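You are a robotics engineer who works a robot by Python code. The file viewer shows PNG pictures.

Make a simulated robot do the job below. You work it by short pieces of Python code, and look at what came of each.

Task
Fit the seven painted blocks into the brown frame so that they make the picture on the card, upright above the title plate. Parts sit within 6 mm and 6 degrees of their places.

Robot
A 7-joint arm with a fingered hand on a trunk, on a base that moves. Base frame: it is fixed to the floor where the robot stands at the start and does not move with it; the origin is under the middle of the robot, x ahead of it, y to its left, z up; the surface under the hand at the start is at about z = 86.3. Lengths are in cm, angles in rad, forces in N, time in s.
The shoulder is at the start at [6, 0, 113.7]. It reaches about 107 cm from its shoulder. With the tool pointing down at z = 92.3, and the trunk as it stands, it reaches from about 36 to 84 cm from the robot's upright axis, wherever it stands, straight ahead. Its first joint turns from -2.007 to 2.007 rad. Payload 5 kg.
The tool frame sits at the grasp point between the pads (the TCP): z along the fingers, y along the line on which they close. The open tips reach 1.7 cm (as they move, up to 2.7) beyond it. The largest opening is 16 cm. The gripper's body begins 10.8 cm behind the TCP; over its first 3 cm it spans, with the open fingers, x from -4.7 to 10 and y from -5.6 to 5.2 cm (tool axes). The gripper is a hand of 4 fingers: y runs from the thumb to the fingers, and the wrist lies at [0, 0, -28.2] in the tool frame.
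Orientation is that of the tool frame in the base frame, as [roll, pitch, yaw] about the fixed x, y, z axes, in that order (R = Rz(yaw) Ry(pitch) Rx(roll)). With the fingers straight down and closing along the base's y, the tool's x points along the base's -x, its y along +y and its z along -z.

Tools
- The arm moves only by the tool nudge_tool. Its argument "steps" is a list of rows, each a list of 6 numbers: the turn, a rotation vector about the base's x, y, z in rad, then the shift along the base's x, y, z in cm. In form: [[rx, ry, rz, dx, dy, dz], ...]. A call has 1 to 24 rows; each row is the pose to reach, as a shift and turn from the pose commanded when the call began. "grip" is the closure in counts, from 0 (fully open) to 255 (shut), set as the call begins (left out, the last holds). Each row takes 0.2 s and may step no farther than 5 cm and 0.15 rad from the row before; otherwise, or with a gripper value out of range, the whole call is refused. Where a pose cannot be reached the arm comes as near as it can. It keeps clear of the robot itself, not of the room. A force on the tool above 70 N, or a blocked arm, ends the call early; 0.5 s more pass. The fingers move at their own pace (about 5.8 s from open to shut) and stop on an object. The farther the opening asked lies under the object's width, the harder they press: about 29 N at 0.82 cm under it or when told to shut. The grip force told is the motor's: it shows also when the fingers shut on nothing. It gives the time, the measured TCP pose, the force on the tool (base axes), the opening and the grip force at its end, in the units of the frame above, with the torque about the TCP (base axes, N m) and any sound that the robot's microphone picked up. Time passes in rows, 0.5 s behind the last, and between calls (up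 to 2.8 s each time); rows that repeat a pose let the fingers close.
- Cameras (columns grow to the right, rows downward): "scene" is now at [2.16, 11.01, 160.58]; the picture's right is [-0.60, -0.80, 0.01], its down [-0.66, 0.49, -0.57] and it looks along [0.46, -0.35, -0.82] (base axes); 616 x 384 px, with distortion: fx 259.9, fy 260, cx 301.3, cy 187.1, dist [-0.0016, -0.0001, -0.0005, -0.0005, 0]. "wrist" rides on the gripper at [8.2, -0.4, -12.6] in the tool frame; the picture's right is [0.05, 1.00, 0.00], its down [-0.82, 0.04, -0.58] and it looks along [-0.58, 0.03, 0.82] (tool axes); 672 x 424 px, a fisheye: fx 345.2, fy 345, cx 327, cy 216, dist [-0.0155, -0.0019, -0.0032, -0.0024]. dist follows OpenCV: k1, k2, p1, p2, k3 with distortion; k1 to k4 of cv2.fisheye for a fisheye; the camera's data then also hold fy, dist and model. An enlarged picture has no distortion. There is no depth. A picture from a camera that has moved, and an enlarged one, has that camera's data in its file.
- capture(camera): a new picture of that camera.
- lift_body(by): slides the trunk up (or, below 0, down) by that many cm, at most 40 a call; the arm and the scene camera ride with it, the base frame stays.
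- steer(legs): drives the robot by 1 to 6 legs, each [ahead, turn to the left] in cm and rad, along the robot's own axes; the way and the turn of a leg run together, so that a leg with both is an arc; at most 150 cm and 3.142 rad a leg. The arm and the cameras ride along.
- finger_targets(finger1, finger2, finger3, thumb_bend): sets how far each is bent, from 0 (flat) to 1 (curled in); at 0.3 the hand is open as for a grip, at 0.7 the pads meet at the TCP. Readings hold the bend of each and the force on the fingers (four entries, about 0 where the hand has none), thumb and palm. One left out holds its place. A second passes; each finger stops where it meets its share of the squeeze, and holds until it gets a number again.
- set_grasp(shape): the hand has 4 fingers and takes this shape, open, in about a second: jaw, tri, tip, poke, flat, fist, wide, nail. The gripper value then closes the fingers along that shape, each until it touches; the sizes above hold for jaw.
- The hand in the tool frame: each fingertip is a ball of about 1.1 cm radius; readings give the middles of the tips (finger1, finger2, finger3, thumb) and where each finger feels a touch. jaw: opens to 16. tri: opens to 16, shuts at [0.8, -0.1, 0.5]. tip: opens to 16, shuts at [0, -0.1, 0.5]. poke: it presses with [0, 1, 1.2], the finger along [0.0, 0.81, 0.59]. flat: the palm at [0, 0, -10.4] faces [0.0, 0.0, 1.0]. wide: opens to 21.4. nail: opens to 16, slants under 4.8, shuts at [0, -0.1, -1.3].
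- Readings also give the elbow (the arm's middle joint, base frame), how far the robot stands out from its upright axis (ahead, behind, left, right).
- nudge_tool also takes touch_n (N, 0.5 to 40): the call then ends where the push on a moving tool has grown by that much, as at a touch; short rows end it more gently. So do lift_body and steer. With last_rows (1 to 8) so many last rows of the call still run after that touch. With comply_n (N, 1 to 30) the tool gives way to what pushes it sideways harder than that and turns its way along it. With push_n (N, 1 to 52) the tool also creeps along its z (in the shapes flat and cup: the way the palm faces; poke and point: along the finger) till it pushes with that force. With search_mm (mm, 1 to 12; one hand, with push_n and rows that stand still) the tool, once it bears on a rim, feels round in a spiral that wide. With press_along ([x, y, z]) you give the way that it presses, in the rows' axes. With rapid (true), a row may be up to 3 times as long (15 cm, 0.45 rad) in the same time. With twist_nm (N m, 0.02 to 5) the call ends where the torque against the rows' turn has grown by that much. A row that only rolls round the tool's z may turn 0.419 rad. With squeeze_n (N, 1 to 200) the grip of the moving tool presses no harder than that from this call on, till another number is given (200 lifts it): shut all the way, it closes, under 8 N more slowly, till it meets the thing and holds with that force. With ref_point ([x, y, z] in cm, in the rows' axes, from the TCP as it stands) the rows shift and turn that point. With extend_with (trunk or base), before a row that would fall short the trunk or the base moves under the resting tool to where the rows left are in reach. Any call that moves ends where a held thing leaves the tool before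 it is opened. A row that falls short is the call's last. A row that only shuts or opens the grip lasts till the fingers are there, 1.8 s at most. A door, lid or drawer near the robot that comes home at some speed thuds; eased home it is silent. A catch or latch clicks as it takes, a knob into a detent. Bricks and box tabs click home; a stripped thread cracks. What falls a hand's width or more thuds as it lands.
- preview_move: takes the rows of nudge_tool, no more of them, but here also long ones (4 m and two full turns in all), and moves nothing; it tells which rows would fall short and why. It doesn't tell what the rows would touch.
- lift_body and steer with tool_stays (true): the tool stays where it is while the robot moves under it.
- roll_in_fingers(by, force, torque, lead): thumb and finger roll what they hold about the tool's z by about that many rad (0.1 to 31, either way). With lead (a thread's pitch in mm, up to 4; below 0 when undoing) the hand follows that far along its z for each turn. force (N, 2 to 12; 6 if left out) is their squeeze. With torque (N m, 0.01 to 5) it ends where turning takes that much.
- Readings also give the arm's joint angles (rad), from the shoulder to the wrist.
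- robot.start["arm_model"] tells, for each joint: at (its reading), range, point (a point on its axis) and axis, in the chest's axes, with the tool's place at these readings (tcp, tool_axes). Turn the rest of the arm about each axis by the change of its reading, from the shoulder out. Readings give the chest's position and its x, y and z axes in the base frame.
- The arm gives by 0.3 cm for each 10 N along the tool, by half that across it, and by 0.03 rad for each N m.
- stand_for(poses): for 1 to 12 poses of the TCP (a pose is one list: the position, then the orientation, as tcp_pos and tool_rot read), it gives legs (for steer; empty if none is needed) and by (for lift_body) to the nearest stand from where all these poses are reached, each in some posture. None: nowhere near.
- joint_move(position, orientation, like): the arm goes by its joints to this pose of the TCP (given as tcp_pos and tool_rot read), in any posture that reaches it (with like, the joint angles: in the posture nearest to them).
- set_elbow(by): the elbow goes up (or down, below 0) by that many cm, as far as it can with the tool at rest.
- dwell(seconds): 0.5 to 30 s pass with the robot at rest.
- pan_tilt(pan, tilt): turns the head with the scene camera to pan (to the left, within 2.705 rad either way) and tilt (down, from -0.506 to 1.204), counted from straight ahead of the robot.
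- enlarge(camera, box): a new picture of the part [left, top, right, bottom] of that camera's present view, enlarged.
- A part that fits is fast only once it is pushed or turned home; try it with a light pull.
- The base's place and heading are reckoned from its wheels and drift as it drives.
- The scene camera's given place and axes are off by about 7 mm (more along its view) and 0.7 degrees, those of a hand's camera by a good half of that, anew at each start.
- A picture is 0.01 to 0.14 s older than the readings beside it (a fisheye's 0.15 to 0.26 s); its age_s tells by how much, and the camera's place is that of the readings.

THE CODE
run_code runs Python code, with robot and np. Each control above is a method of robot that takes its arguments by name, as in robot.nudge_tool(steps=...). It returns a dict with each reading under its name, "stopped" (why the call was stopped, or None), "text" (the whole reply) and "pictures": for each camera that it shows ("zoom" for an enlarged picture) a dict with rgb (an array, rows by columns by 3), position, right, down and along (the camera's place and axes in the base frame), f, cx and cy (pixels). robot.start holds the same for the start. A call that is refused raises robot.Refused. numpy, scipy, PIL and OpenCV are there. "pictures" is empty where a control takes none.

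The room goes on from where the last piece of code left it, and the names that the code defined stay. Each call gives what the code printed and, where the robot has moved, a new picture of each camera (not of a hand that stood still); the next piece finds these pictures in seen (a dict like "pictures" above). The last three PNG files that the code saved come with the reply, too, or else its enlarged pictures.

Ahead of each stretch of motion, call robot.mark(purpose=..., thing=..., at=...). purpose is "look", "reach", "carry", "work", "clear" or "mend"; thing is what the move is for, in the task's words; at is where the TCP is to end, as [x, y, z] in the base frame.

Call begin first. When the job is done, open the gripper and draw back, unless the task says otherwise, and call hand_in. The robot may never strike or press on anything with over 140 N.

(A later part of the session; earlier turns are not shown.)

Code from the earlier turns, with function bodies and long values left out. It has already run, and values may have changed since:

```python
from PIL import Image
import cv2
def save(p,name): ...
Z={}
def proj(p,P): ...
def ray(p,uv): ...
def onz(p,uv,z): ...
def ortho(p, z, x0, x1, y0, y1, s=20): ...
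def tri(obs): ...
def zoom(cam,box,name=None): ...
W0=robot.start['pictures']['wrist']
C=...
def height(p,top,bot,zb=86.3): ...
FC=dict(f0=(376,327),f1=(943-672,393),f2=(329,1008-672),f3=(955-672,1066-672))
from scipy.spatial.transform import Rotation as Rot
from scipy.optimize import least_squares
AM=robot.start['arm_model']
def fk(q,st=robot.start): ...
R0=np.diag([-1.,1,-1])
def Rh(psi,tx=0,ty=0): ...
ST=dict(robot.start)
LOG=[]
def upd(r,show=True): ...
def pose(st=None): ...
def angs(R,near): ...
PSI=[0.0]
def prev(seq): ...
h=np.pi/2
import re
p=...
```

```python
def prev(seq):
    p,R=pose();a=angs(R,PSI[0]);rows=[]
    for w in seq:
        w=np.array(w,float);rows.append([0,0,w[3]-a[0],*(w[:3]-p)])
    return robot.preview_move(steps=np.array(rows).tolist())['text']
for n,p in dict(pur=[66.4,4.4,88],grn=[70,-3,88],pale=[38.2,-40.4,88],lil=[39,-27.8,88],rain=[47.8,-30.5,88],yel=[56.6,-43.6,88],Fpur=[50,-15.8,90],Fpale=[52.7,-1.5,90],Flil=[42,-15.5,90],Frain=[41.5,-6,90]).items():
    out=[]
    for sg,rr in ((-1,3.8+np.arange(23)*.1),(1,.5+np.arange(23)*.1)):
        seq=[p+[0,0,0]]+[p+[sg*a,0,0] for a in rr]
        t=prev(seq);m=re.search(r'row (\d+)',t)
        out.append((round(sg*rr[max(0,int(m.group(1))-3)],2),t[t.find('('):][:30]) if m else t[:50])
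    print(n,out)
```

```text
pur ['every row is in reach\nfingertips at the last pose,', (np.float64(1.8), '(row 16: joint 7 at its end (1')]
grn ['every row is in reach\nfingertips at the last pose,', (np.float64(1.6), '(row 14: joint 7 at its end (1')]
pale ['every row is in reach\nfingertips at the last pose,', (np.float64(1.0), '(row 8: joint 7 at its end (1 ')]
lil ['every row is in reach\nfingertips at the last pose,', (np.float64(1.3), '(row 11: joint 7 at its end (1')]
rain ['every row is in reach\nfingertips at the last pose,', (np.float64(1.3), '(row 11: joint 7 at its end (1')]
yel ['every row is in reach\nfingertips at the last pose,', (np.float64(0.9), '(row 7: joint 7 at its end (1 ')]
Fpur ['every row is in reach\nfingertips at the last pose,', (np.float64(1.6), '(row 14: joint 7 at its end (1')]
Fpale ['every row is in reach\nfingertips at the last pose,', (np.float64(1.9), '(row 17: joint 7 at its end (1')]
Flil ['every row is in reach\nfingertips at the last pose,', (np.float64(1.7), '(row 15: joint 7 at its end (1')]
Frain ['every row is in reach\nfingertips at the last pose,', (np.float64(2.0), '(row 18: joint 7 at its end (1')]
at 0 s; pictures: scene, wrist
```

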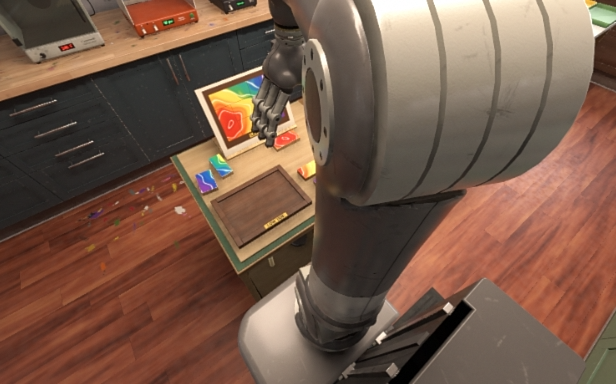

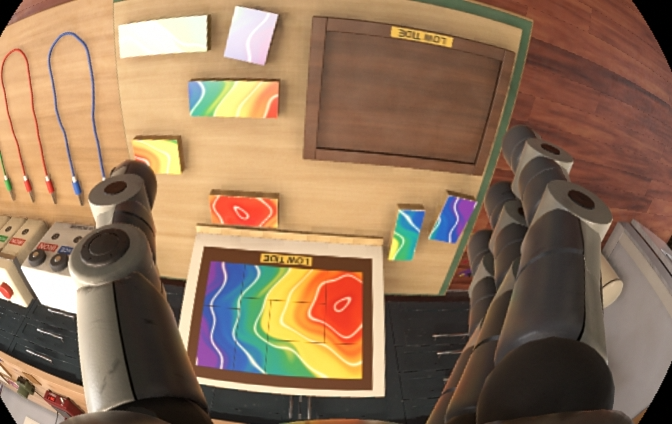

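```python
CMD=[np.r_[pose()[0],angs(pose()[1],0)]]
def mkrows(pts):
    c=CMD[0];Rc=Rh(*c[3:]);rows=[];pv=np.zeros(3)
    for q in pts:
        rv=Rot.from_matrix(Rh(*q[3:])@Rc.T).as_rotvec();n=np.linalg.norm(rv)
        if n>1:
            alt=rv*(1-2*np.pi/n)
            if np.linalg.norm(alt-pv)<np.linalg.norm(rv-pv): rv=alt
        pv=rv;rows.append([*map(float,rv),*map(float,q[:3]-c[:3])])
    return rows
def path(wps,v=3.5,w=0.14,ramp=3,blend=0.5):
    P=[CMD[0]]+[np.array(list(x)+[0]*(6-len(x)),float) for x in wps]
    D=[P[0]]
    for i in range(1,len(P)-1):   # rounded corners
        l0=np.linalg.norm((P[i]-P[i-1])[:3]);l1=np.linalg.norm((P[i+1]-P[i])[:3]);r=blend*min(l0,l1)
        a=P[i]+(P[i-1]-P[i])*min(.5,1.5*r/l0);b=P[i]+(P[i+1]-P[i])*min(.5,1.5*r/l1)
        D+=[(1-t)**2*a+2*t*(1-t)*P[i]+t*t*b for t in np.linspace(0,1,20)]
    D=np.array(D+[P[-1]]);d=np.diff(D,axis=0)
    s=np.r_[0,np.cumsum(np.maximum(np.linalg.norm(d[:,:3],axis=1)/v,np.linalg.norm(d[:,3:],axis=1)/w)+1e-9)]
    for n in range(1,200):
        k=np.arange(n);sp=np.minimum(1,np.minimum(k+.7,n-k-.3)/ramp)
        if sp.sum()>=s[-1]: break
    t=np.cumsum(sp)/sp.sum()*s[-1]
    return np.array([np.interp(t,s,D[:,j]) for j in range(6)]).T
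def run(pts,show=True,**kw):
    pts=np.array(pts,float);assert len(pts)<=24,len(pts)
    r=robot.nudge_tool(steps=mkrows(pts),**kw);upd(r,show)
    if r['stopped']:
        p,R=pose();i=np.argmin(np.linalg.norm(pts[:,:3]-p,axis=1));CMD[0]=np.r_[p,angs(R,pts[i,3])];print(r['text'])
    else: CMD[0]=pts[-1].copy()
    PSI[0]=CMD[0][3]
    if show: print('meas-cmd',meas()-CMD[0])
    return r
def meas():
    p,R=pose();return np.r_[p,angs(R,PSI[0])]
def tipsb(st=None):
    st=st or ST;p,R=pose(st);return np.array(st['fingertips'])@R.T+p
robot.mark(purpose='reach',thing='red painted block',at=[66.3,-30.0,89])
upd(robot.set_grasp(shape='tip'))
pts=path([[64,-29,103,0.0],[66.2,-30.0,95,-0.03]]);print(len(pts))
r=run(pts,grip=45)
```

```text
{'stopped': None, 'clock': 0.9, 'tcp_pos': [43.12, -17.89, 119.85], 'tool_rot': [3.141, -0.003, 3.142], 'ft_force': [0.3, -0.9, 0.3], 'gripper_width': 16.02, 'finger_force': 0.1, 'finger forces': [0.0, 0.0, 0.0, 0.1, 0.0, 0.1], 'fingertips': [[3.06, 12.34, -1.36], [0.05, 8.92, 0.7], [-3.05, 12.29, -1.4], [0.0, -9.39, 0.37]], 'joint angles': [0.351, -0.094, -0.11, 1.871, -0.489, 1.618, -2.513]}
14
{'stopped': None, 'clock': 4.8, 'tcp_pos': [65.89, -30.03, 94.81], 'tool_rot': [-3.141, 0.002, 3.114], 'ft_force': [-1.2, -0.7, 0.1], 'gripper_width': 13.19, 'finger_force': 0.0, 'finger forces': [0.0, 0.0, 0.0, 0.0, 0.0, 0.1], 'fingertips': [[2.98, 12.57, -1.47], [-0.03, 7.6, 0.55], [-2.98, 12.49, -1.51], [-0.01, -7.9, 0.41]], 'joint angles': [0.424, 0.754, -0.079, 1.321, -0.274, 1.241, -2.402]}
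joints allow a turn about the tool's z of [6.283, -0.698]
meas-cmd [-0.31  -0.03  -0.19   0.002  0.001 -0.002]
at 5 s; pictures: scene, wrist
```

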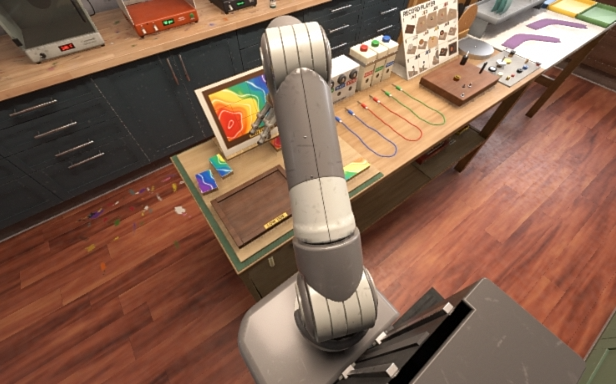

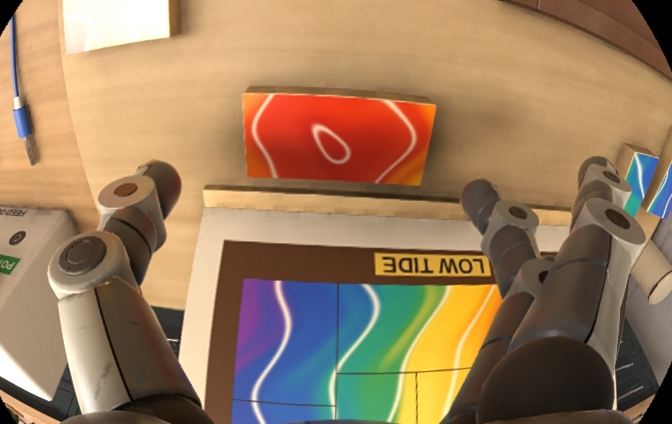

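```python
r=robot.capture(camera='wrist');print(r['text']);upd(r,False);W1=r['pictures']['wrist']
print({a:b for a,b in W1.items() if a!='rgb'})
zoom('wrist',[230,30,450,250],'w1_red')
zoom('wrist',[230,180,474,424],'w1_card')
zoom('wrist',[90,130,220,260],'w1_th');zoom('wrist',[430,140,560,270],'w1_fi')
Image.fromarray(np.hstack([Z['w1_th']['rgb'],Z['w1_fi']['rgb']]).astype(np.uint8)).save('a.png')
save(Z['w1_red'],'b.png');save(Z['w1_card'],'c.png')
print(Z['w1_red']['position'])
```

```text
taken
{'position': array([ 57.92, -30.32, 107.52]), 'right': array([-0.024,  1.   , -0.002]), 'down': array([0.815, 0.02 , 0.579]), 'along': array([ 0.579,  0.013, -0.815]), 'f': 345.2, 'cx': 327.0, 'cy': 216.0, 'fy': 345.0, 'dist': array([-0.015, -0.002, -0.003, -0.002]), 'model': 'fisheye', 'age_s': 0.181}
[ 57.92 -30.32 107.52]
at 5 s; pictures: a.png, b.png, c.png
```

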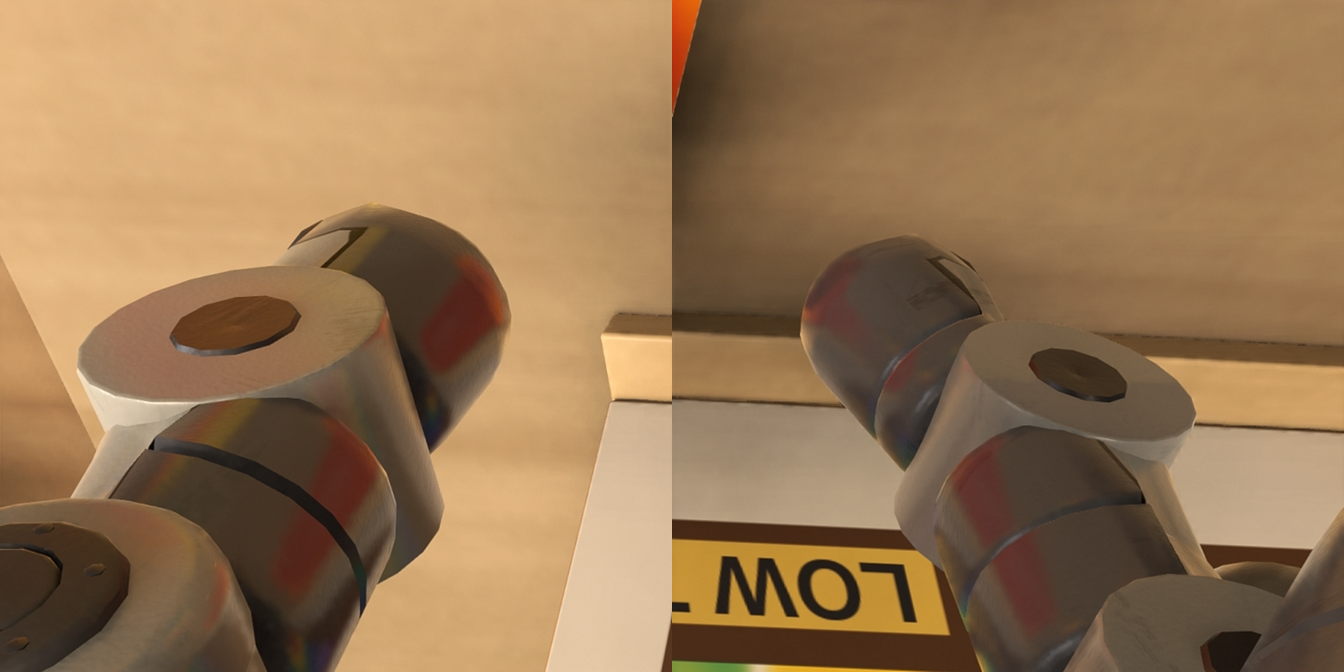

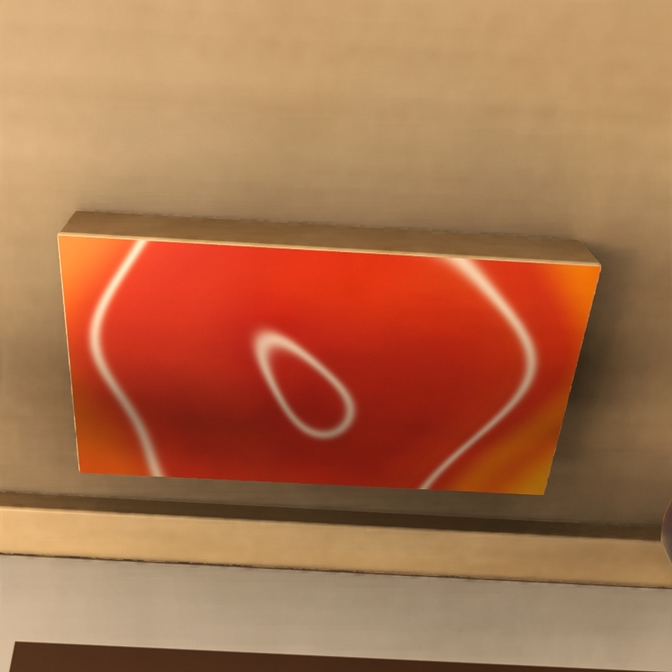

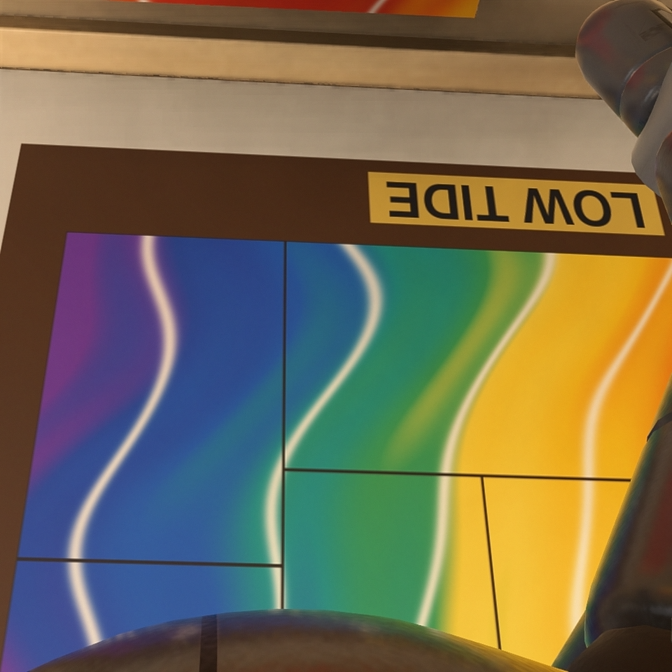

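```python
c1=[(601,265),(545,494.5),(79,471),(58,234)]
for a,b in zip(C['red'],c1): print(tri([(Z['w0_red'],a),(Z['w1_red'],b)]))
cc0=[(171.5,160),(153,122.5),(250.5,252),(328.5,256.5),(245.5,284),(263.5,166),(305,137.5)]
cc1=[(67,232.5),(21,143.5),(283.5,469),(482,476),(282.5,566),(285.5,241),(368,172)]
for a,b in zip(cc0,cc1): print(tri([(Z['card'],a),(Z['w1_card'],b)]))
def camtool(p,st):
    t,R=pose(st);return R.T@(p['position']-t),R.T@np.array([p['right'],p['down'],p['along']]).T
print(camtool(W0,robot.start));print(camtool(W1,ST))
def balls(p,cs,r=1.1):
    im=np.ascontiguousarray(p['rgb'].astype(np.uint8)).copy()
    for c in cs:
        d=c-p['position'];d/=np.linalg.norm(d);a=np.cross(d,[0,0.3,1]);a/=np.linalg.norm(a);b=np.cross(d,a)
        t=np.linspace(0,2*np.pi,60)[:,None];uv=proj(p,c+r*(np.cos(t)*a+np.sin(t)*b))
        cv2.polylines(im,[uv.round().astype(np.int32)],True,(0,255,0),1)
    return im
Image.fromarray(np.hstack([balls(Z[k],tipsb()[[1,3]]) for k in ('w1_th','w1_fi')])).save('a.png')
```

```text
(array([ 63.026, -24.166,  89.273]), [np.float64(0.12005184497729815), np.float64(0.12005184497729192)])
(array([ 68.131, -24.361,  89.517]), [np.float64(0.11613691253060723), np.float64(0.11613691253059513)])
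(array([ 67.911, -35.081,  89.374]), [np.float64(0.1297804086177707), np.float64(0.12978040861776807)])
(array([ 62.867, -35.039,  88.851]), [np.float64(0.12156425894612093), np.float64(0.121564258946124)])
(array([ 71.046, -34.445,  94.934]), [np.float64(0.010170054449194096), np.float64(0.01017005444918267)])
(array([ 69.744, -35.798,  93.207]), [np.float64(0.11362771624820776), np.float64(0.11362771624819708)])
(array([ 75.2  , -29.396,  98.202]), [np.float64(0.035801136227854094), np.float64(0.03580113622784494)])
(array([ 75.503, -24.766,  98.112]), [np.float64(0.007498876401345151), np.float64(0.00749887640135005)])
(array([ 76.101, -29.425,  99.858]), [np.float64(0.03858296654514216), np.float64(0.03858296654515835)])
(array([ 72.545, -29.319,  93.63 ]), [np.float64(0.02897875199239182), np.float64(0.02897875199238471)])
(array([ 72.005, -27.025,  91.48 ]), [np.float64(0.0633644938539243), np.float64(0.06336449385392169)])
(array([  8.085,  -0.399, -12.614]), array([[ 0.05 , -0.814, -0.578],
       [ 0.999,  0.042,  0.028],
       [ 0.001, -0.579,  0.815]]))
(array([  7.934,  -0.517, -12.726]), array([[ 0.051, -0.815, -0.576],
       [ 0.999,  0.042,  0.029],
       [ 0.001, -0.577,  0.817]]))
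at 5 s; pictures: a.png
```

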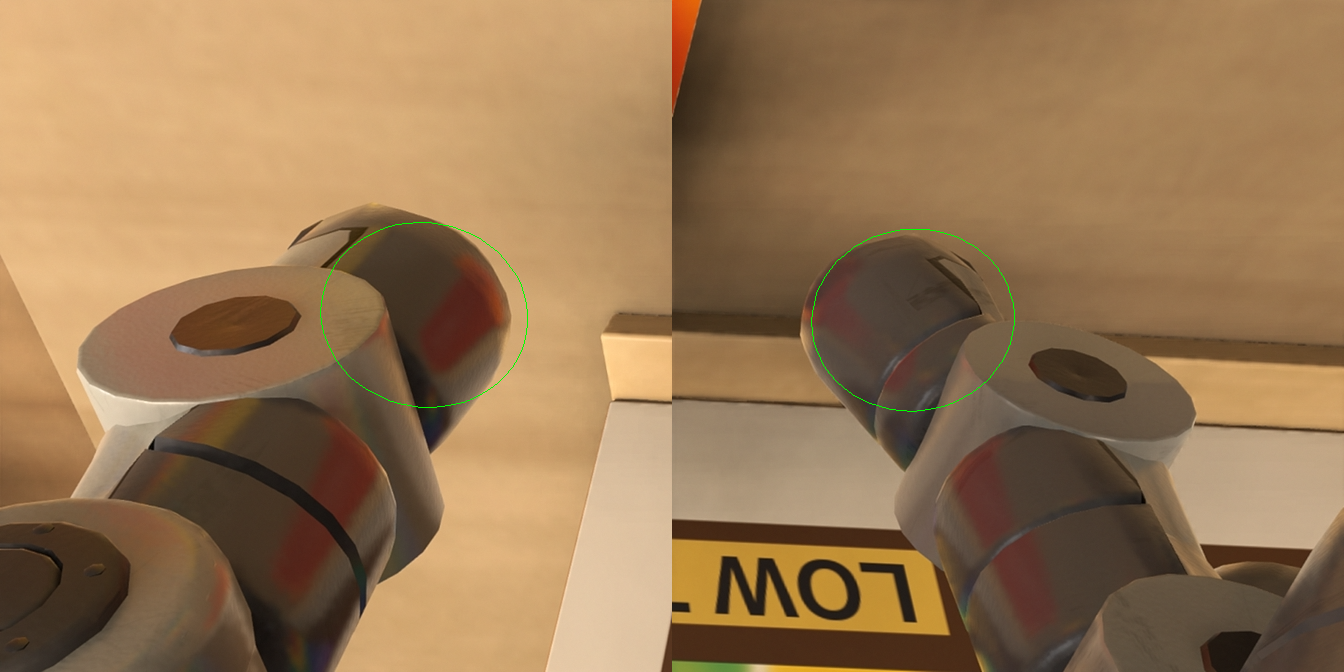

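```python
for r in LOG:
    print(list(r.keys())[:6])
mv=LOG[1];print(mv['text']);print(camtool(mv['pictures']['wrist'],mv),mv['pictures']['wrist']['position'],seen['wrist']['position'] if 'wrist' in seen else None)
for z in (88,88.5,89,89.5):
    for p,c in ((Z['w0_red'],C['red']),(Z['w1_red'],c1)):
        P=onz(p,c,z);print(z,P.mean(0),np.linalg.norm(P-np.roll(P,-1,0),axis=1))
def adj(p,rv=(0,0,0),dt=(0,0,0)):
    q=dict(p);M=np.array([p['right'],p['down'],p['along']]).T;u,s,vt=np.linalg.svd(M);M=u@vt
    q['position']=p['position']+M@np.array(dt);M=M@Rot.from_rotvec(rv).as_matrix()
    q['right'],q['down'],q['along']=M.T;return q
obs=[[(Z['w0_red'],a),(Z['w1_red'],b)] for a,b in zip(C['red'],c1)]+[[(Z['card'],a),(Z['w1_card'],b)] for a,b in zip(cc0,cc1)]
def res(x,pr=False):
    o=[]
    for ob in obs:
        ob=[(adj(ob[0][0],x[:3]),ob[0][1]),(adj(ob[1][0],x[:3]+x[3:6],x[6:9]),ob[1][1])]
        P,_=tri(ob)
        if pr: print(P)
        for p,uv in ob:o+=list(proj(p,P)[0]-uv)
    return np.r_[o,x[:3]/.007,x[3:6]/.002,x[6:9]/.1]
s=least_squares(res,np.zeros(9));print(s.x*100,s.cost);res(s.x,1)
```

```text
['stopped', 'text', 'clock', 'tcp_pos', 'tool_rot', 'ft_force']
['stopped', 'text', 'clock', 'tcp_pos', 'tool_rot', 'ft_force']
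['stopped', 'text', 'taken', 'pictures']
clock: 4.8
tcp_pos: [65.89, -30.03, 94.81]
tool_rot: [-3.141, 0.002, 3.114]
ft_force: [-1.2, -0.7, 0.1]
wrist_torque: [0.01, -0.03, -0.05]
gripper_width: 13.19
finger_force: 0.0
shape: tip
bend: [0.02, 0.37, 0.02, 0.37]
finger forces: [0.0, 0.0, 0.0, 0.0, 0.0, 0.1]
fingertips: [[2.98, 12.57, -1.47], [-0.03, 7.6, 0.55], [-2.98, 12.49, -1.51], [-0.01, -7.9, 0.41]]
joint angles: [0.424, 0.754, -0.079, 1.321, -0.274, 1.241, -2.402]
elbow: [32.52, -12.24, 139.3]
joints allow a turn about the tool's z of: [6.283, -0.698]
trunk travel left (down, up): [-74.6, 24.4]
robot x, y, heading: [-0.52, 0.2, -0.001]
stands out: [72.6, 30.2, 34.5, 39.8]
chest position: [1.29, -0.1, 113.93]
chest axes: [[0.9999, 0.0, -0.0121], [0.0, 1.0, 0.0], [0.0121, 0.0, 0.9999]]
head pan, tilt: [-0.642, 0.948]
Traceback (most recent call last):
  File "code12", line 4, in <module>
    mv=LOG[1];print(mv['text']);print(camtool(mv['pictures']['wrist'],mv),mv['pictures']['wrist']['position'],seen['wrist']['position'] if 'wrist' in seen else None)
                                              ~~~~~~~~~~~~~~^^^^^^^^^
KeyError: 'wrist'
at 5 s; pictures: none, as the robot has not moved
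```

```python
for z in (88,88.5,89,89.5):
    for p,c in ((Z['w0_red'],C['red']),(Z['w1_red'],c1)):
        P=onz(p,c,z);print(z,P.mean(0),np.linalg.norm(P-np.roll(P,-1,0),axis=1))
def adj(p,rv=(0,0,0),dt=(0,0,0)):
    q=dict(p);M=np.array([p['right'],p['down'],p['along']]).T;u,s,vt=np.linalg.svd(M);M=u@vt
    q['position']=p['position']+M@np.array(dt);M=M@Rot.from_rotvec(rv).as_matrix()
    q['right'],q['down'],q['along']=M.T;return q
obs=[[(Z['w0_red'],a),(Z['w1_red'],b)] for a,b in zip(C['red'],c1)]+[[(Z['card'],a),(Z['w1_card'],b)] for a,b in zip(cc0,cc1)]
def res(x,pr=False):
    o=[]
    for ob in obs:
        ob=[(adj(ob[0][0],x[:3]),ob[0][1]),(adj(ob[1][0],x[:3]+x[3:6],x[6:9]),ob[1][1])]
        P,_=tri(ob)
        if pr: print(P)
        for p,uv in ob:o+=list(proj(p,P)[0]-uv)
    return np.r_[o,x[:3]/.007,x[3:6]/.002,x[6:9]/.1]
s=least_squares(res,np.zeros(9));print(s.x*100,s.cost);res(s.x,1)
zoom('wrist',[50,0,190,140],'w1_yel');zoom('wrist',[560,110,672,222],'w1_grn')
```

```text
88 [ 66.284 -30.053  88.   ] [ 5.431 11.123  5.505 11.092]
88 [ 66.126 -29.476  88.   ] [ 5.64  11.539  5.623 11.489]
88.5 [ 65.933 -29.921  88.5  ] [ 5.37  10.998  5.444 10.967]
88.5 [ 65.915 -29.498  88.5  ] [ 5.495 11.243  5.479 11.195]
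89 [ 65.582 -29.789  89.   ] [ 5.309 10.873  5.382 10.843]
89 [ 65.705 -29.52   89.   ] [ 5.351 10.948  5.335 10.9  ]
89.5 [ 65.23  -29.657  89.5  ] [ 5.248 10.748  5.32  10.718]
89.5 [ 65.495 -29.541  89.5  ] [ 5.206 10.652  5.191 10.606]
[-0.308  0.502 -0.179  0.01  -0.011 -0.009 -2.804 -1.894 -0.829] 1.3349898681713082
[ 63.176 -23.986  89.158]
[ 68.413 -24.143  89.271]
[ 68.013 -34.891  89.439]
[ 62.891 -34.81   89.103]
[ 73.195 -35.026  92.945]
[ 71.491 -36.39   91.35 ]
[ 75.872 -29.263  97.867]
[ 75.983 -24.53   97.911]
[ 76.692 -29.284  99.627]
[ 73.298 -29.196  93.035]
[ 72.541 -26.829  91.04 ]
at 5 s; pictures: w1_yel.png, w1_grn.png
```

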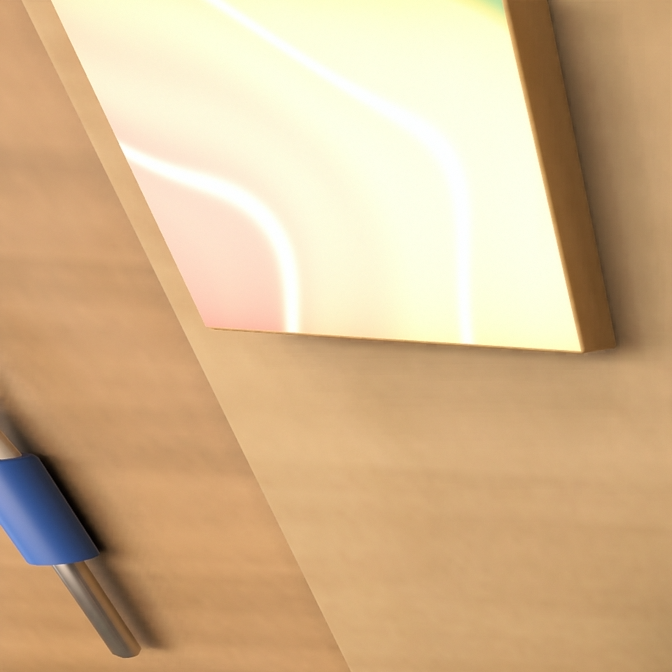

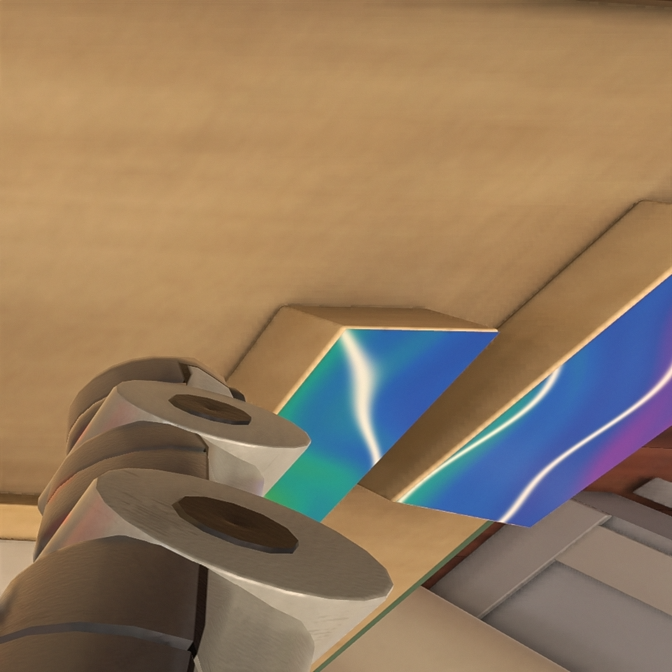

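```python
OBS=[]  # (view, picture, uv, point, class)
def addobs(view,p,name,uvs,cl='top'):
    for i,uv in enumerate(uvs):
        if uv is not None: OBS.append((view,{k:v for k,v in p.items() if k!='rgb'},np.array(uv,float),f'{name}{i}',cl))
for n,c in C.items(): addobs(0,Z['w0_'+n],n,c)
for i,k in enumerate(('f3','f2','f0','f1')): addobs(0,Z['w0_'+k],'F',[None]*i+[FC[k]],'rim')
addobs(0,Z['card'],'card',cc0,'free');addobs(1,Z['w1_card'],'card',cc1,'free')
addobs(1,Z['w1_red'],'red',c1);addobs(1,Z['w1_yel'],'yel',[None,None,(583,351),(205,327)])
addobs(1,Z['w1_grn'],'grn',[(341,326),(498,330)]);addobs(1,Z['w1_grn'],'pur',[None,None,(530,527),(393,502)])
CAL=dict(rv=np.zeros(3),dt=np.zeros(3),views={})
def BA(pr=True,sr=.0015,st=.06):
    views=sorted({o[0] for o in OBS});pts={}
    for o in OBS: pts.setdefault(o[3],[]).append(o)
    cls=sorted({o[4] for o in OBS}-{'free'});x0=[0]*6+[89.3]*len(cls)+[0]*(6*len(views));ix={}
    for n,ob in pts.items():
        ix[n]=len(x0)
        x0+=list(tri([(o[1],o[2]) for o in ob])[0]) if ob[0][4]=='free' else list(onz(ob[0][1],ob[0][2],89.3)[0,:2])
    v0=6+len(cls)
    def pt(x,n):
        c=pts[n][0][4];i=ix[n];return x[i:i+3] if c=='free' else np.r_[x[i:i+2],x[6+cls.index(c)]]
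    Ms=[];
    for o in OBS:
        u,s_,vt=np.linalg.svd(np.array([o[1]['right'],o[1]['down'],o[1]['along']]).T);Ms.append(u@vt)
    Ms=np.array(Ms);T=np.array([o[1]['position'] for o in OBS]);vi=np.array([views.index(o[0]) for o in OBS])
    K=np.array([[o[1]['f'],o[1]['cx'],o[1]['cy']] for o in OBS]);UV=np.array([o[2] for o in OBS])
    I=np.array([[ix[o[3]],ix[o[3]]+1,ix[o[3]]+2 if o[4]=='free' else 6+cls.index(o[4])] for o in OBS])
    def res(x):
        V=x[v0:v0+6*len(views)].reshape(-1,6);E=V[vi]+x[:6]
        q=np.einsum('nji,nj->ni',Ms,x[I]-T)-E[:,3:];q=Rot.from_rotvec(-E[:,:3]).apply(q)
        return np.r_[((q[:,:2]/q[:,2:]*K[:,:1]+K[:,1:]-UV)/1.2).ravel(),x[:3]/.006,x[3:6]/.25,(V[:,:3]/sr).ravel(),(V[:,3:]/st).ravel()]
    s=least_squares(res,np.array(x0,float),loss='soft_l1',f_scale=2,x_scale='jac');x=s.x
    sd=np.sqrt(np.diag(np.linalg.pinv(s.jac.T@s.jac)))
    CAL.update(rv=x[:3],dt=x[3:6],views=dict(zip(views,x[v0:v0+6*len(views)].reshape(-1,6))),z=dict(zip(cls,x[6:v0])),pts={n:pt(x,n) for n in pts})
    if pr:
        e=np.linalg.norm(s.fun[:2*len(OBS)].reshape(-1,2),axis=1)*1.2
        print('rv mrad',x[:3]*1e3,sd[:3]*1e3,'dt',x[3:6],sd[3:6],CAL['z'],sd[6:v0],'rms',np.sqrt((e**2).mean()),[(OBS[i][0],OBS[i][3],round(e[i],1)) for i in np.where(e>3)[0]])
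def cal(p,view=None):
    e=CAL['views'].get(view,np.zeros(6));return adj(p,CAL['rv']+e[:3],CAL['dt']+e[3:])
def rect(P):
    P=np.array(P);up=(P[0]+P[1]-P[2]-P[3])/2;rt=(P[1]+P[2]-P[0]-P[3])/2
    v=up[:2]*np.linalg.norm(up)+np.array([-rt[1],rt[0]])*np.linalg.norm(rt)
    return dict(c=P.mean(0).round(3),yaw=round(float(np.arctan2(v[1],v[0])),4),w=round(float(np.linalg.norm(rt)),3),h=round(float(np.linalg.norm(up)),3))
def getr(n): return rect([CAL['pts'][f'{n}{i}'] for i in range(4)])
BA()
for n in list(C)+['F']: print(n,getr(n))
print(CAL['views'])
p=cal(Z['w1_red']);zb=CAL['z']['top']-1.75
print(height(p,(58,234),(77,211),zb),height(cal(Z['w1_yel']),(583,351),(616,348),zb),height(cal(Z['w1_grn']),(341,326),(284,305),zb))
print(onz(p,[(0,507),(660,541),(0,553)],zb+.8))
Image.fromarray(np.hstack([balls(cal(Z[k]),tipsb()[[1,3]]) for k in ('w1_th','w1_fi')])).save('a.png')
```

```text
rv mrad [-1.402  5.001 -1.157] [2.978 2.346 4.097] dt [-0.006  0.003  0.002] [0.25 0.25 0.25] {'rim': np.float64(114.39843972543702), 'top': np.float64(89.10124404458305)} [0.238 0.273] rms 0.5141250852096408 []
red {'c': array([ 65.667, -29.453,  89.101]), 'yaw': 1.5419, 'w': 5.321, 'h': 10.85}
yel {'c': array([ 56.281, -42.708,  89.101]), 'yaw': 3.1079, 'w': 7.905, 'h': 5.61}
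rain {'c': array([ 47.626, -29.938,  89.101]), 'yaw': -0.0262, 'w': 12.329, 'h': 5.019}
pale {'c': array([ 38.341, -39.678,  89.101]), 'yaw': 3.1127, 'w': 13.383, 'h': 4.842}
lil {'c': array([ 39.119, -27.341,  89.101]), 'yaw': 2.9045, 'w': 5.438, 'h': 6.817}
grn {'c': array([69.322, -3.168, 89.101]), 'yaw': -3.1332, 'w': 4.311, 'h': 10.631}
pur {'c': array([65.732,  4.214, 89.101]), 'yaw': 2.9767, 'w': 5.381, 'h': 8.804}
F {'c': array([ 39.957, -13.298, 114.398]), 'yaw': -0.0291, 'w': 9.907, 'h': 6.743}
{0: array([-0.001,  0.001, -0.   ,  0.008,  0.016,  0.001]), 1: array([ 0.   , -0.   ,  0.   , -0.008, -0.016, -0.001])}
1.852650976452523 1.7097901906299597 1.619478013205196
[[ 69.789 -37.269  88.151]
 [ 70.359 -20.52   88.151]
 [ 71.179 -37.491  88.151]]
at 5 s; pictures: a.png
```

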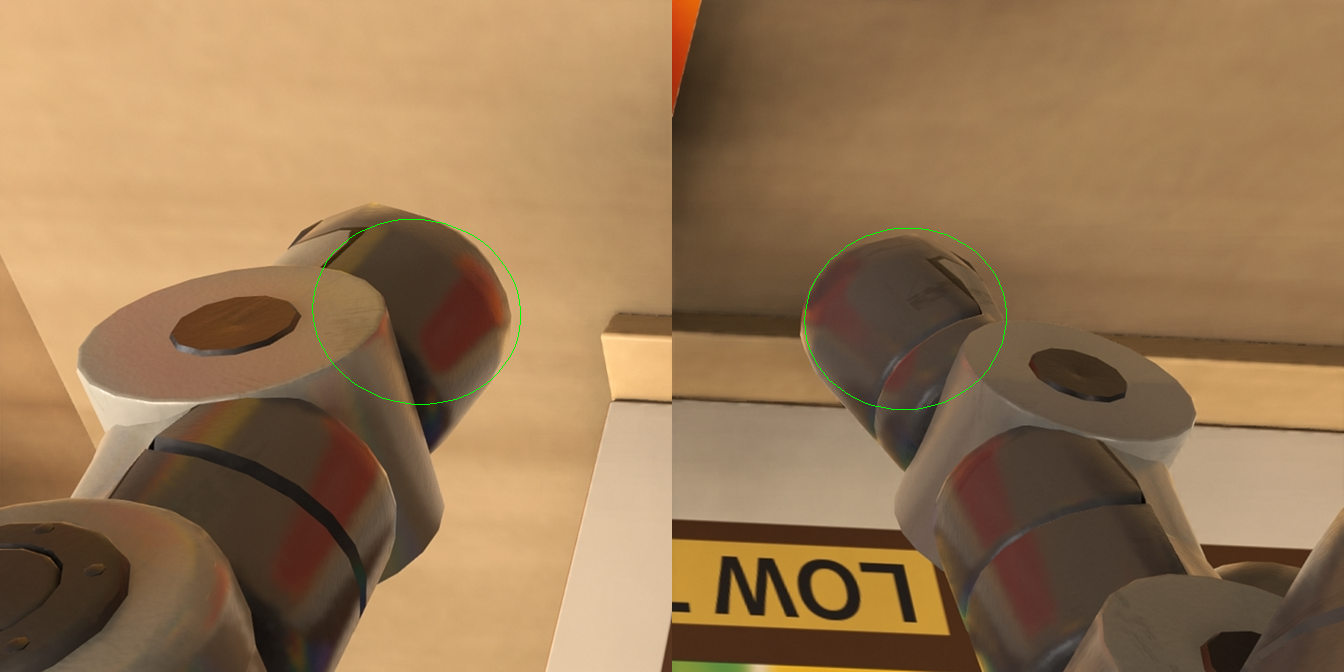

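```python
robot.mark(purpose='reach',thing='red painted block',at=[65.67,-29.27,89.15])
pts=path([[65.7,-29.3,92,-0.029],[65.67,-29.27,89.15,-0.029]],v=1.5);print(len(pts))
r=run(pts,grip=58,touch_n=4)
if not r['stopped']:
    r=run([CMD[0]]*2,grip=255,squeeze_n=10)
zoom('wrist',[170,60,490,380],'w2_red')
```

```text
7
{'stopped': None, 'clock': 7.7, 'tcp_pos': [65.63, -29.24, 89.09], 'tool_rot': [-3.139, 0.002, 3.114], 'ft_force': [-0.6, 0.7, 0.8], 'gripper_width': 12.26, 'finger_force': 0.1, 'finger forces': [0.0, 0.1, 0.1, 0.0, 0.0, 0.0], 'fingertips': [[2.98, 12.57, -1.47], [0.03, 7.24, 0.63], [-3.07, 12.19, -1.28], [-0.01, -7.44, 0.42]], 'joint angles': [0.426, 0.81, -0.063, 1.384, -0.234, 1.096, -2.346]}
joints allow a turn about the tool's z of [6.283, -0.873]
meas-cmd [-0.04   0.03  -0.06   0.001  0.003 -0.002]
{'stopped': None, 'clock': 13.2, 'tcp_pos': [65.58, -29.09, 89.13], 'tool_rot': [-3.138, 0.001, 3.113], 'ft_force': [-0.3, -0.3, 2.5], 'gripper_width': 0.0, 'finger_force': 8.0, 'finger forces': [0.1, 0.1, 0.0, 0.0, 3.7, 0.0], 'fingertips': [[2.98, 12.57, -1.47], [0.01, 0.83, 0.73], [-3.04, 12.12, -1.16], [-0.03, -1.35, 0.5]], 'joint angles': [0.424, 0.81, -0.063, 1.382, -0.236, 1.098, -2.344]}
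mean force [-0.06, -0.06, 0.11]
touch [None, None, None, [0.09, -1.13, 1.49]]
joints allow a turn about the tool's z of [6.283, -0.873]
meas-cmd [-0.09   0.18  -0.02   0.     0.004 -0.001]
at 13 s; pictures: scene, wrist, w2_red.png
```

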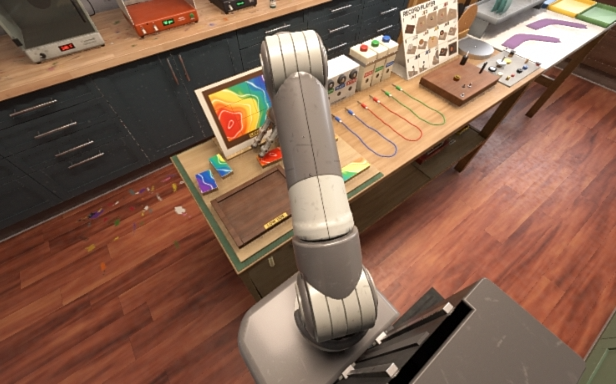

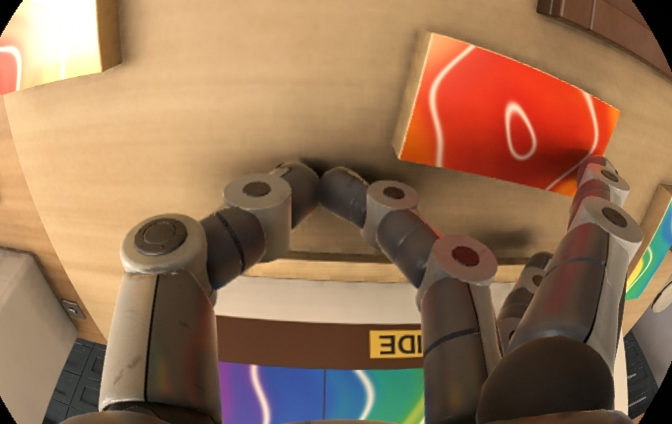

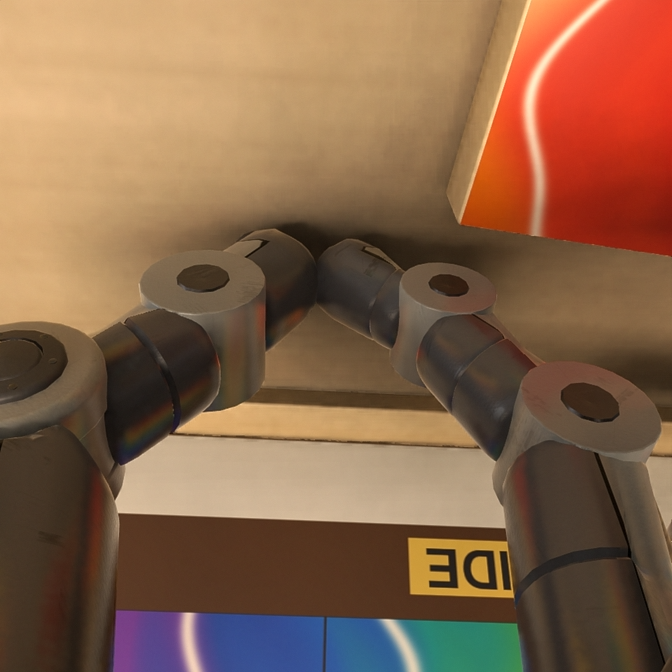

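```python
print(LOG[-1]['text'])
zoom('wrist',[385,0,635,250],'w2_red');zoom('wrist',[0,0,140,140],'w2_yel');zoom('scene',[235,115,315,185],'s2')
```

```text
clock: 13.2
tcp_pos: [65.58, -29.09, 89.13]
tool_rot: [-3.138, 0.001, 3.113]
ft_force: [-0.3, -0.3, 2.5]
mean force: [-0.06, -0.06, 0.11]
wrist_torque: [-0.04, -0.01, 0.02]
gripper_width: 0.0
finger_force: 8.0
shape: tip
bend: [0.02, 0.71, 0.03, 0.7]
finger forces: [0.1, 0.1, 0.0, 0.0, 3.7, 0.0]
fingertips: [[2.98, 12.57, -1.47], [0.01, 0.83, 0.73], [-3.04, 12.12, -1.16], [-0.03, -1.35, 0.5]]
touch: [-, -, -, [0.09, -1.13, 1.49]]
joint angles: [0.424, 0.81, -0.063, 1.382, -0.236, 1.098, -2.344]
elbow: [33.85, -12.65, 137.58]
joints allow a turn about the tool's z of: [6.283, -0.873]
trunk travel left (down, up): [-74.6, 24.4]
robot x, y, heading: [-0.52, 0.2, -0.001]
stands out: [72.2, 30.2, 34.5, 36.3]
chest position: [1.29, -0.11, 113.93]
chest axes: [[0.9999, -0.0001, -0.0121], [0.0001, 1.0, 0.0001], [0.0121, -0.0001, 0.9999]]
head pan, tilt: [-0.642, 0.948]
at 13 s; pictures: w2_red.png, w2_yel.png, s2.png
```

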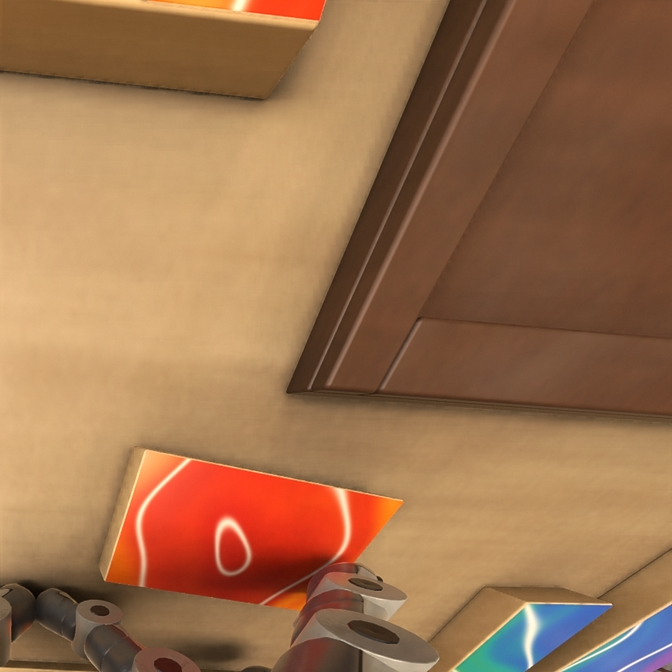

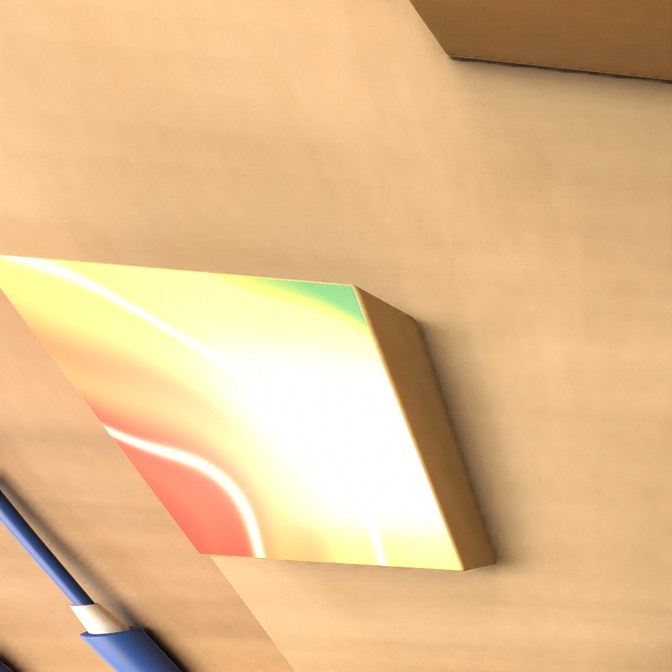

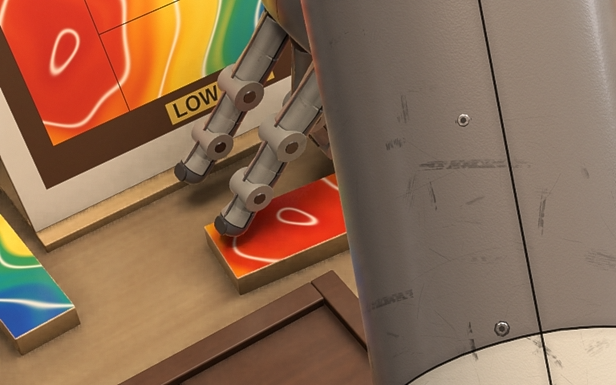

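```python
addobs(2,Z['w2_yel'],'yel',[None,(355,286),(463,570),(198,553)])
addobs(2,Z['w2_red'],'rain',[(321,21)]);addobs(2,Z['w2_red'],'grn',[(528,602),(612,603)]);addobs(2,Z['w2_red'],'F',[None,(420,318)],'rim')
BA()
for n in list(C)+['F']: print(n,getr(n))
print(CAL['views'])
p=cal(Z['w2_red'],2)
for z in (88.5,89.1):
    P=onz(p,[(403,500),(143,449),(105,580)],z);print(P,np.linalg.norm(np.diff(P,axis=0),axis=1))
print(camtool(Z['w2_red'],ST))
print(height(p,(321,21),(266,99),87.35),height(cal(Z['w2_yel'],2),(463,570),(497,563),87.35))
q=zoom('wrist',[260,125,380,245]);Image.fromarray(np.hstack([q['rgb'].astype(np.uint8),balls(cal(q),tipsb()[[1,3]])])).save('a.png')
zoom('scene',[252,138,276,162],'s2')
```

```text
rv mrad [-1.7    6.598 -1.847] [2.242 2.241 3.635] dt [-0.009  0.004  0.003] [0.25 0.25 0.25] {'rim': np.float64(89.24875576402563), 'top': np.float64(89.13071422915878)} [0.261 0.26 ] rms 0.6004369770169591 []
red {'c': array([ 65.667, -29.364,  89.131]), 'yaw': 1.5432, 'w': 5.314, 'h': 10.835}
yel {'c': array([ 56.31 , -42.614,  89.131]), 'yaw': 3.1106, 'w': 7.875, 'h': 5.608}
rain {'c': array([ 47.647, -29.874,  89.131]), 'yaw': -0.0249, 'w': 12.321, 'h': 5.02}
pale {'c': array([ 38.382, -39.621,  89.131]), 'yaw': 3.1144, 'w': 13.366, 'h': 4.838}
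lil {'c': array([ 39.139, -27.296,  89.131]), 'yaw': 2.9062, 'w': 5.434, 'h': 6.812}
grn {'c': array([69.286, -3.085, 89.131]), 'yaw': -3.1315, 'w': 4.306, 'h': 10.638}
pur {'c': array([65.692,  4.295, 89.131]), 'yaw': 2.9786, 'w': 5.383, 'h': 8.797}
F {'c': array([46.81 , -6.34 , 89.249]), 'yaw': -0.0273, 'w': 23.641, 'h': 16.097}
{0: array([-0.   ,  0.   , -0.   ,  0.012,  0.023,  0.001]), 1: array([ 0.   , -0.   ,  0.   ,  0.049, -0.013,  0.006]), 2: array([-0.   ,  0.   ,  0.   , -0.067, -0.01 , -0.007])}
[[ 59.64  -14.241  88.5  ]
 [ 58.144 -25.568  88.5  ]
 [ 63.661 -26.172  88.5  ]] [11.426  5.55 ]
[[ 59.535 -14.935  89.1  ]
 [ 58.107 -25.747  89.1  ]
 [ 63.373 -26.323  89.1  ]] [10.906  5.297]
(array([  8.205,  -0.61 , -12.556]), array([[ 0.053, -0.814, -0.579],
       [ 0.999,  0.043,  0.031],
       [-0.001, -0.58 ,  0.815]]))
1.85537605944549 1.7634155312020567
at 13 s; pictures: a.png, s2.png
```

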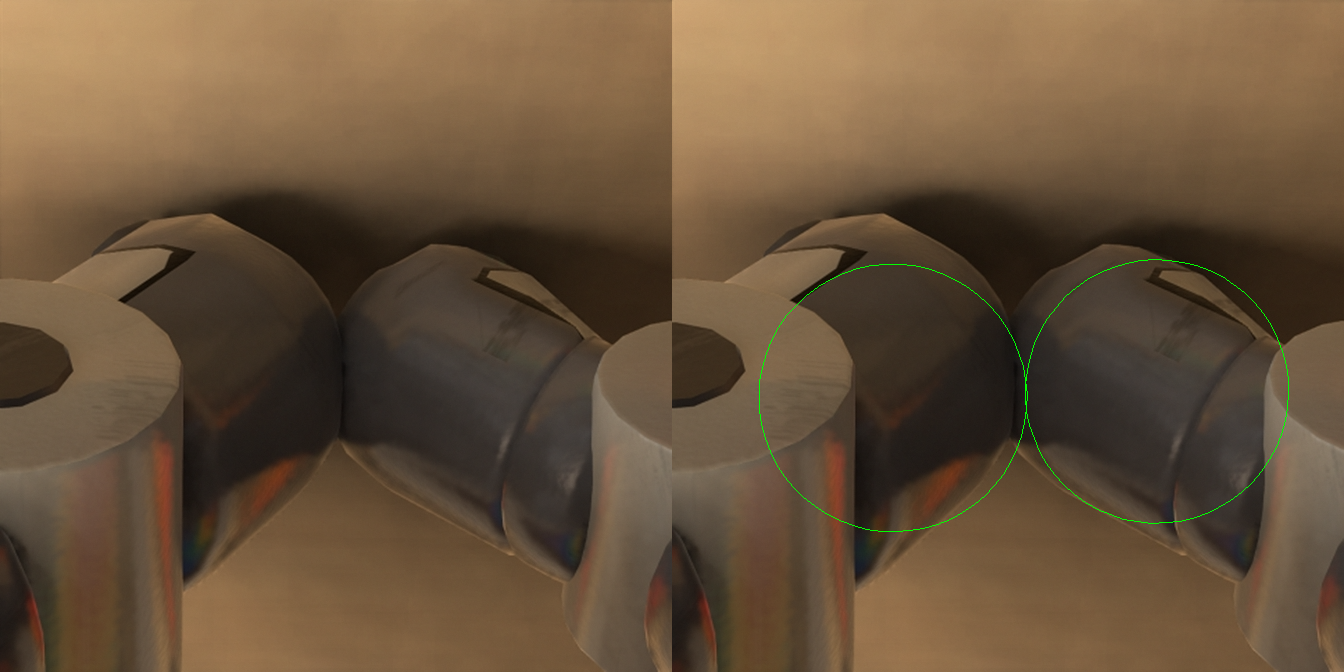

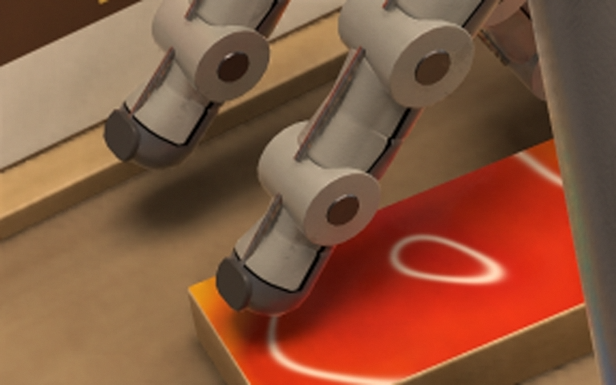

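```python
def G(w): return int(round(255*(1-w/16.0)))
P=onz(cal(Z['w2_red'],2),[(403,500),(143,449),(105,580)],89.13);c=(P[0]+P[2])/2;print(c)
robot.mark(purpose='mend',thing='red painted block',at=[float(c[0]),float(c[1]),89.25])
pts=path([[65.67,-29.27,92.8,-0.029],[c[0],c[1],92.8,-0.12],[c[0],c[1],92,-0.12]],v=0.8);print(len(pts))
r=run(pts,grip=G(12.1))
zoom('wrist',[190,10,490,310],'w3_red');
```

```text
[ 61.444 -20.65   89.13 ]
19
{'stopped': None, 'clock': 17.5, 'tcp_pos': [61.23, -20.64, 92.0], 'tool_rot': [-3.137, 0.006, 3.027], 'ft_force': [-0.7, 0.1, 0.9], 'gripper_width': 11.85, 'finger_force': 0.1, 'finger forces': [0.0, 0.0, 0.1, 0.0, 0.0, 0.0], 'fingertips': [[2.98, 12.57, -1.47], [-0.03, 7.1, 0.59], [-2.96, 12.48, -1.5], [0.01, -7.3, 0.52]], 'joint angles': [0.293, 0.602, -0.094, 1.682, -0.187, 0.984, -2.138]}
joints allow a turn about the tool's z of [6.283, -1.396]
meas-cmd [-0.214  0.01   0.     0.005  0.005 -0.006]
at 17 s; pictures: scene, wrist, w3_red.png
```

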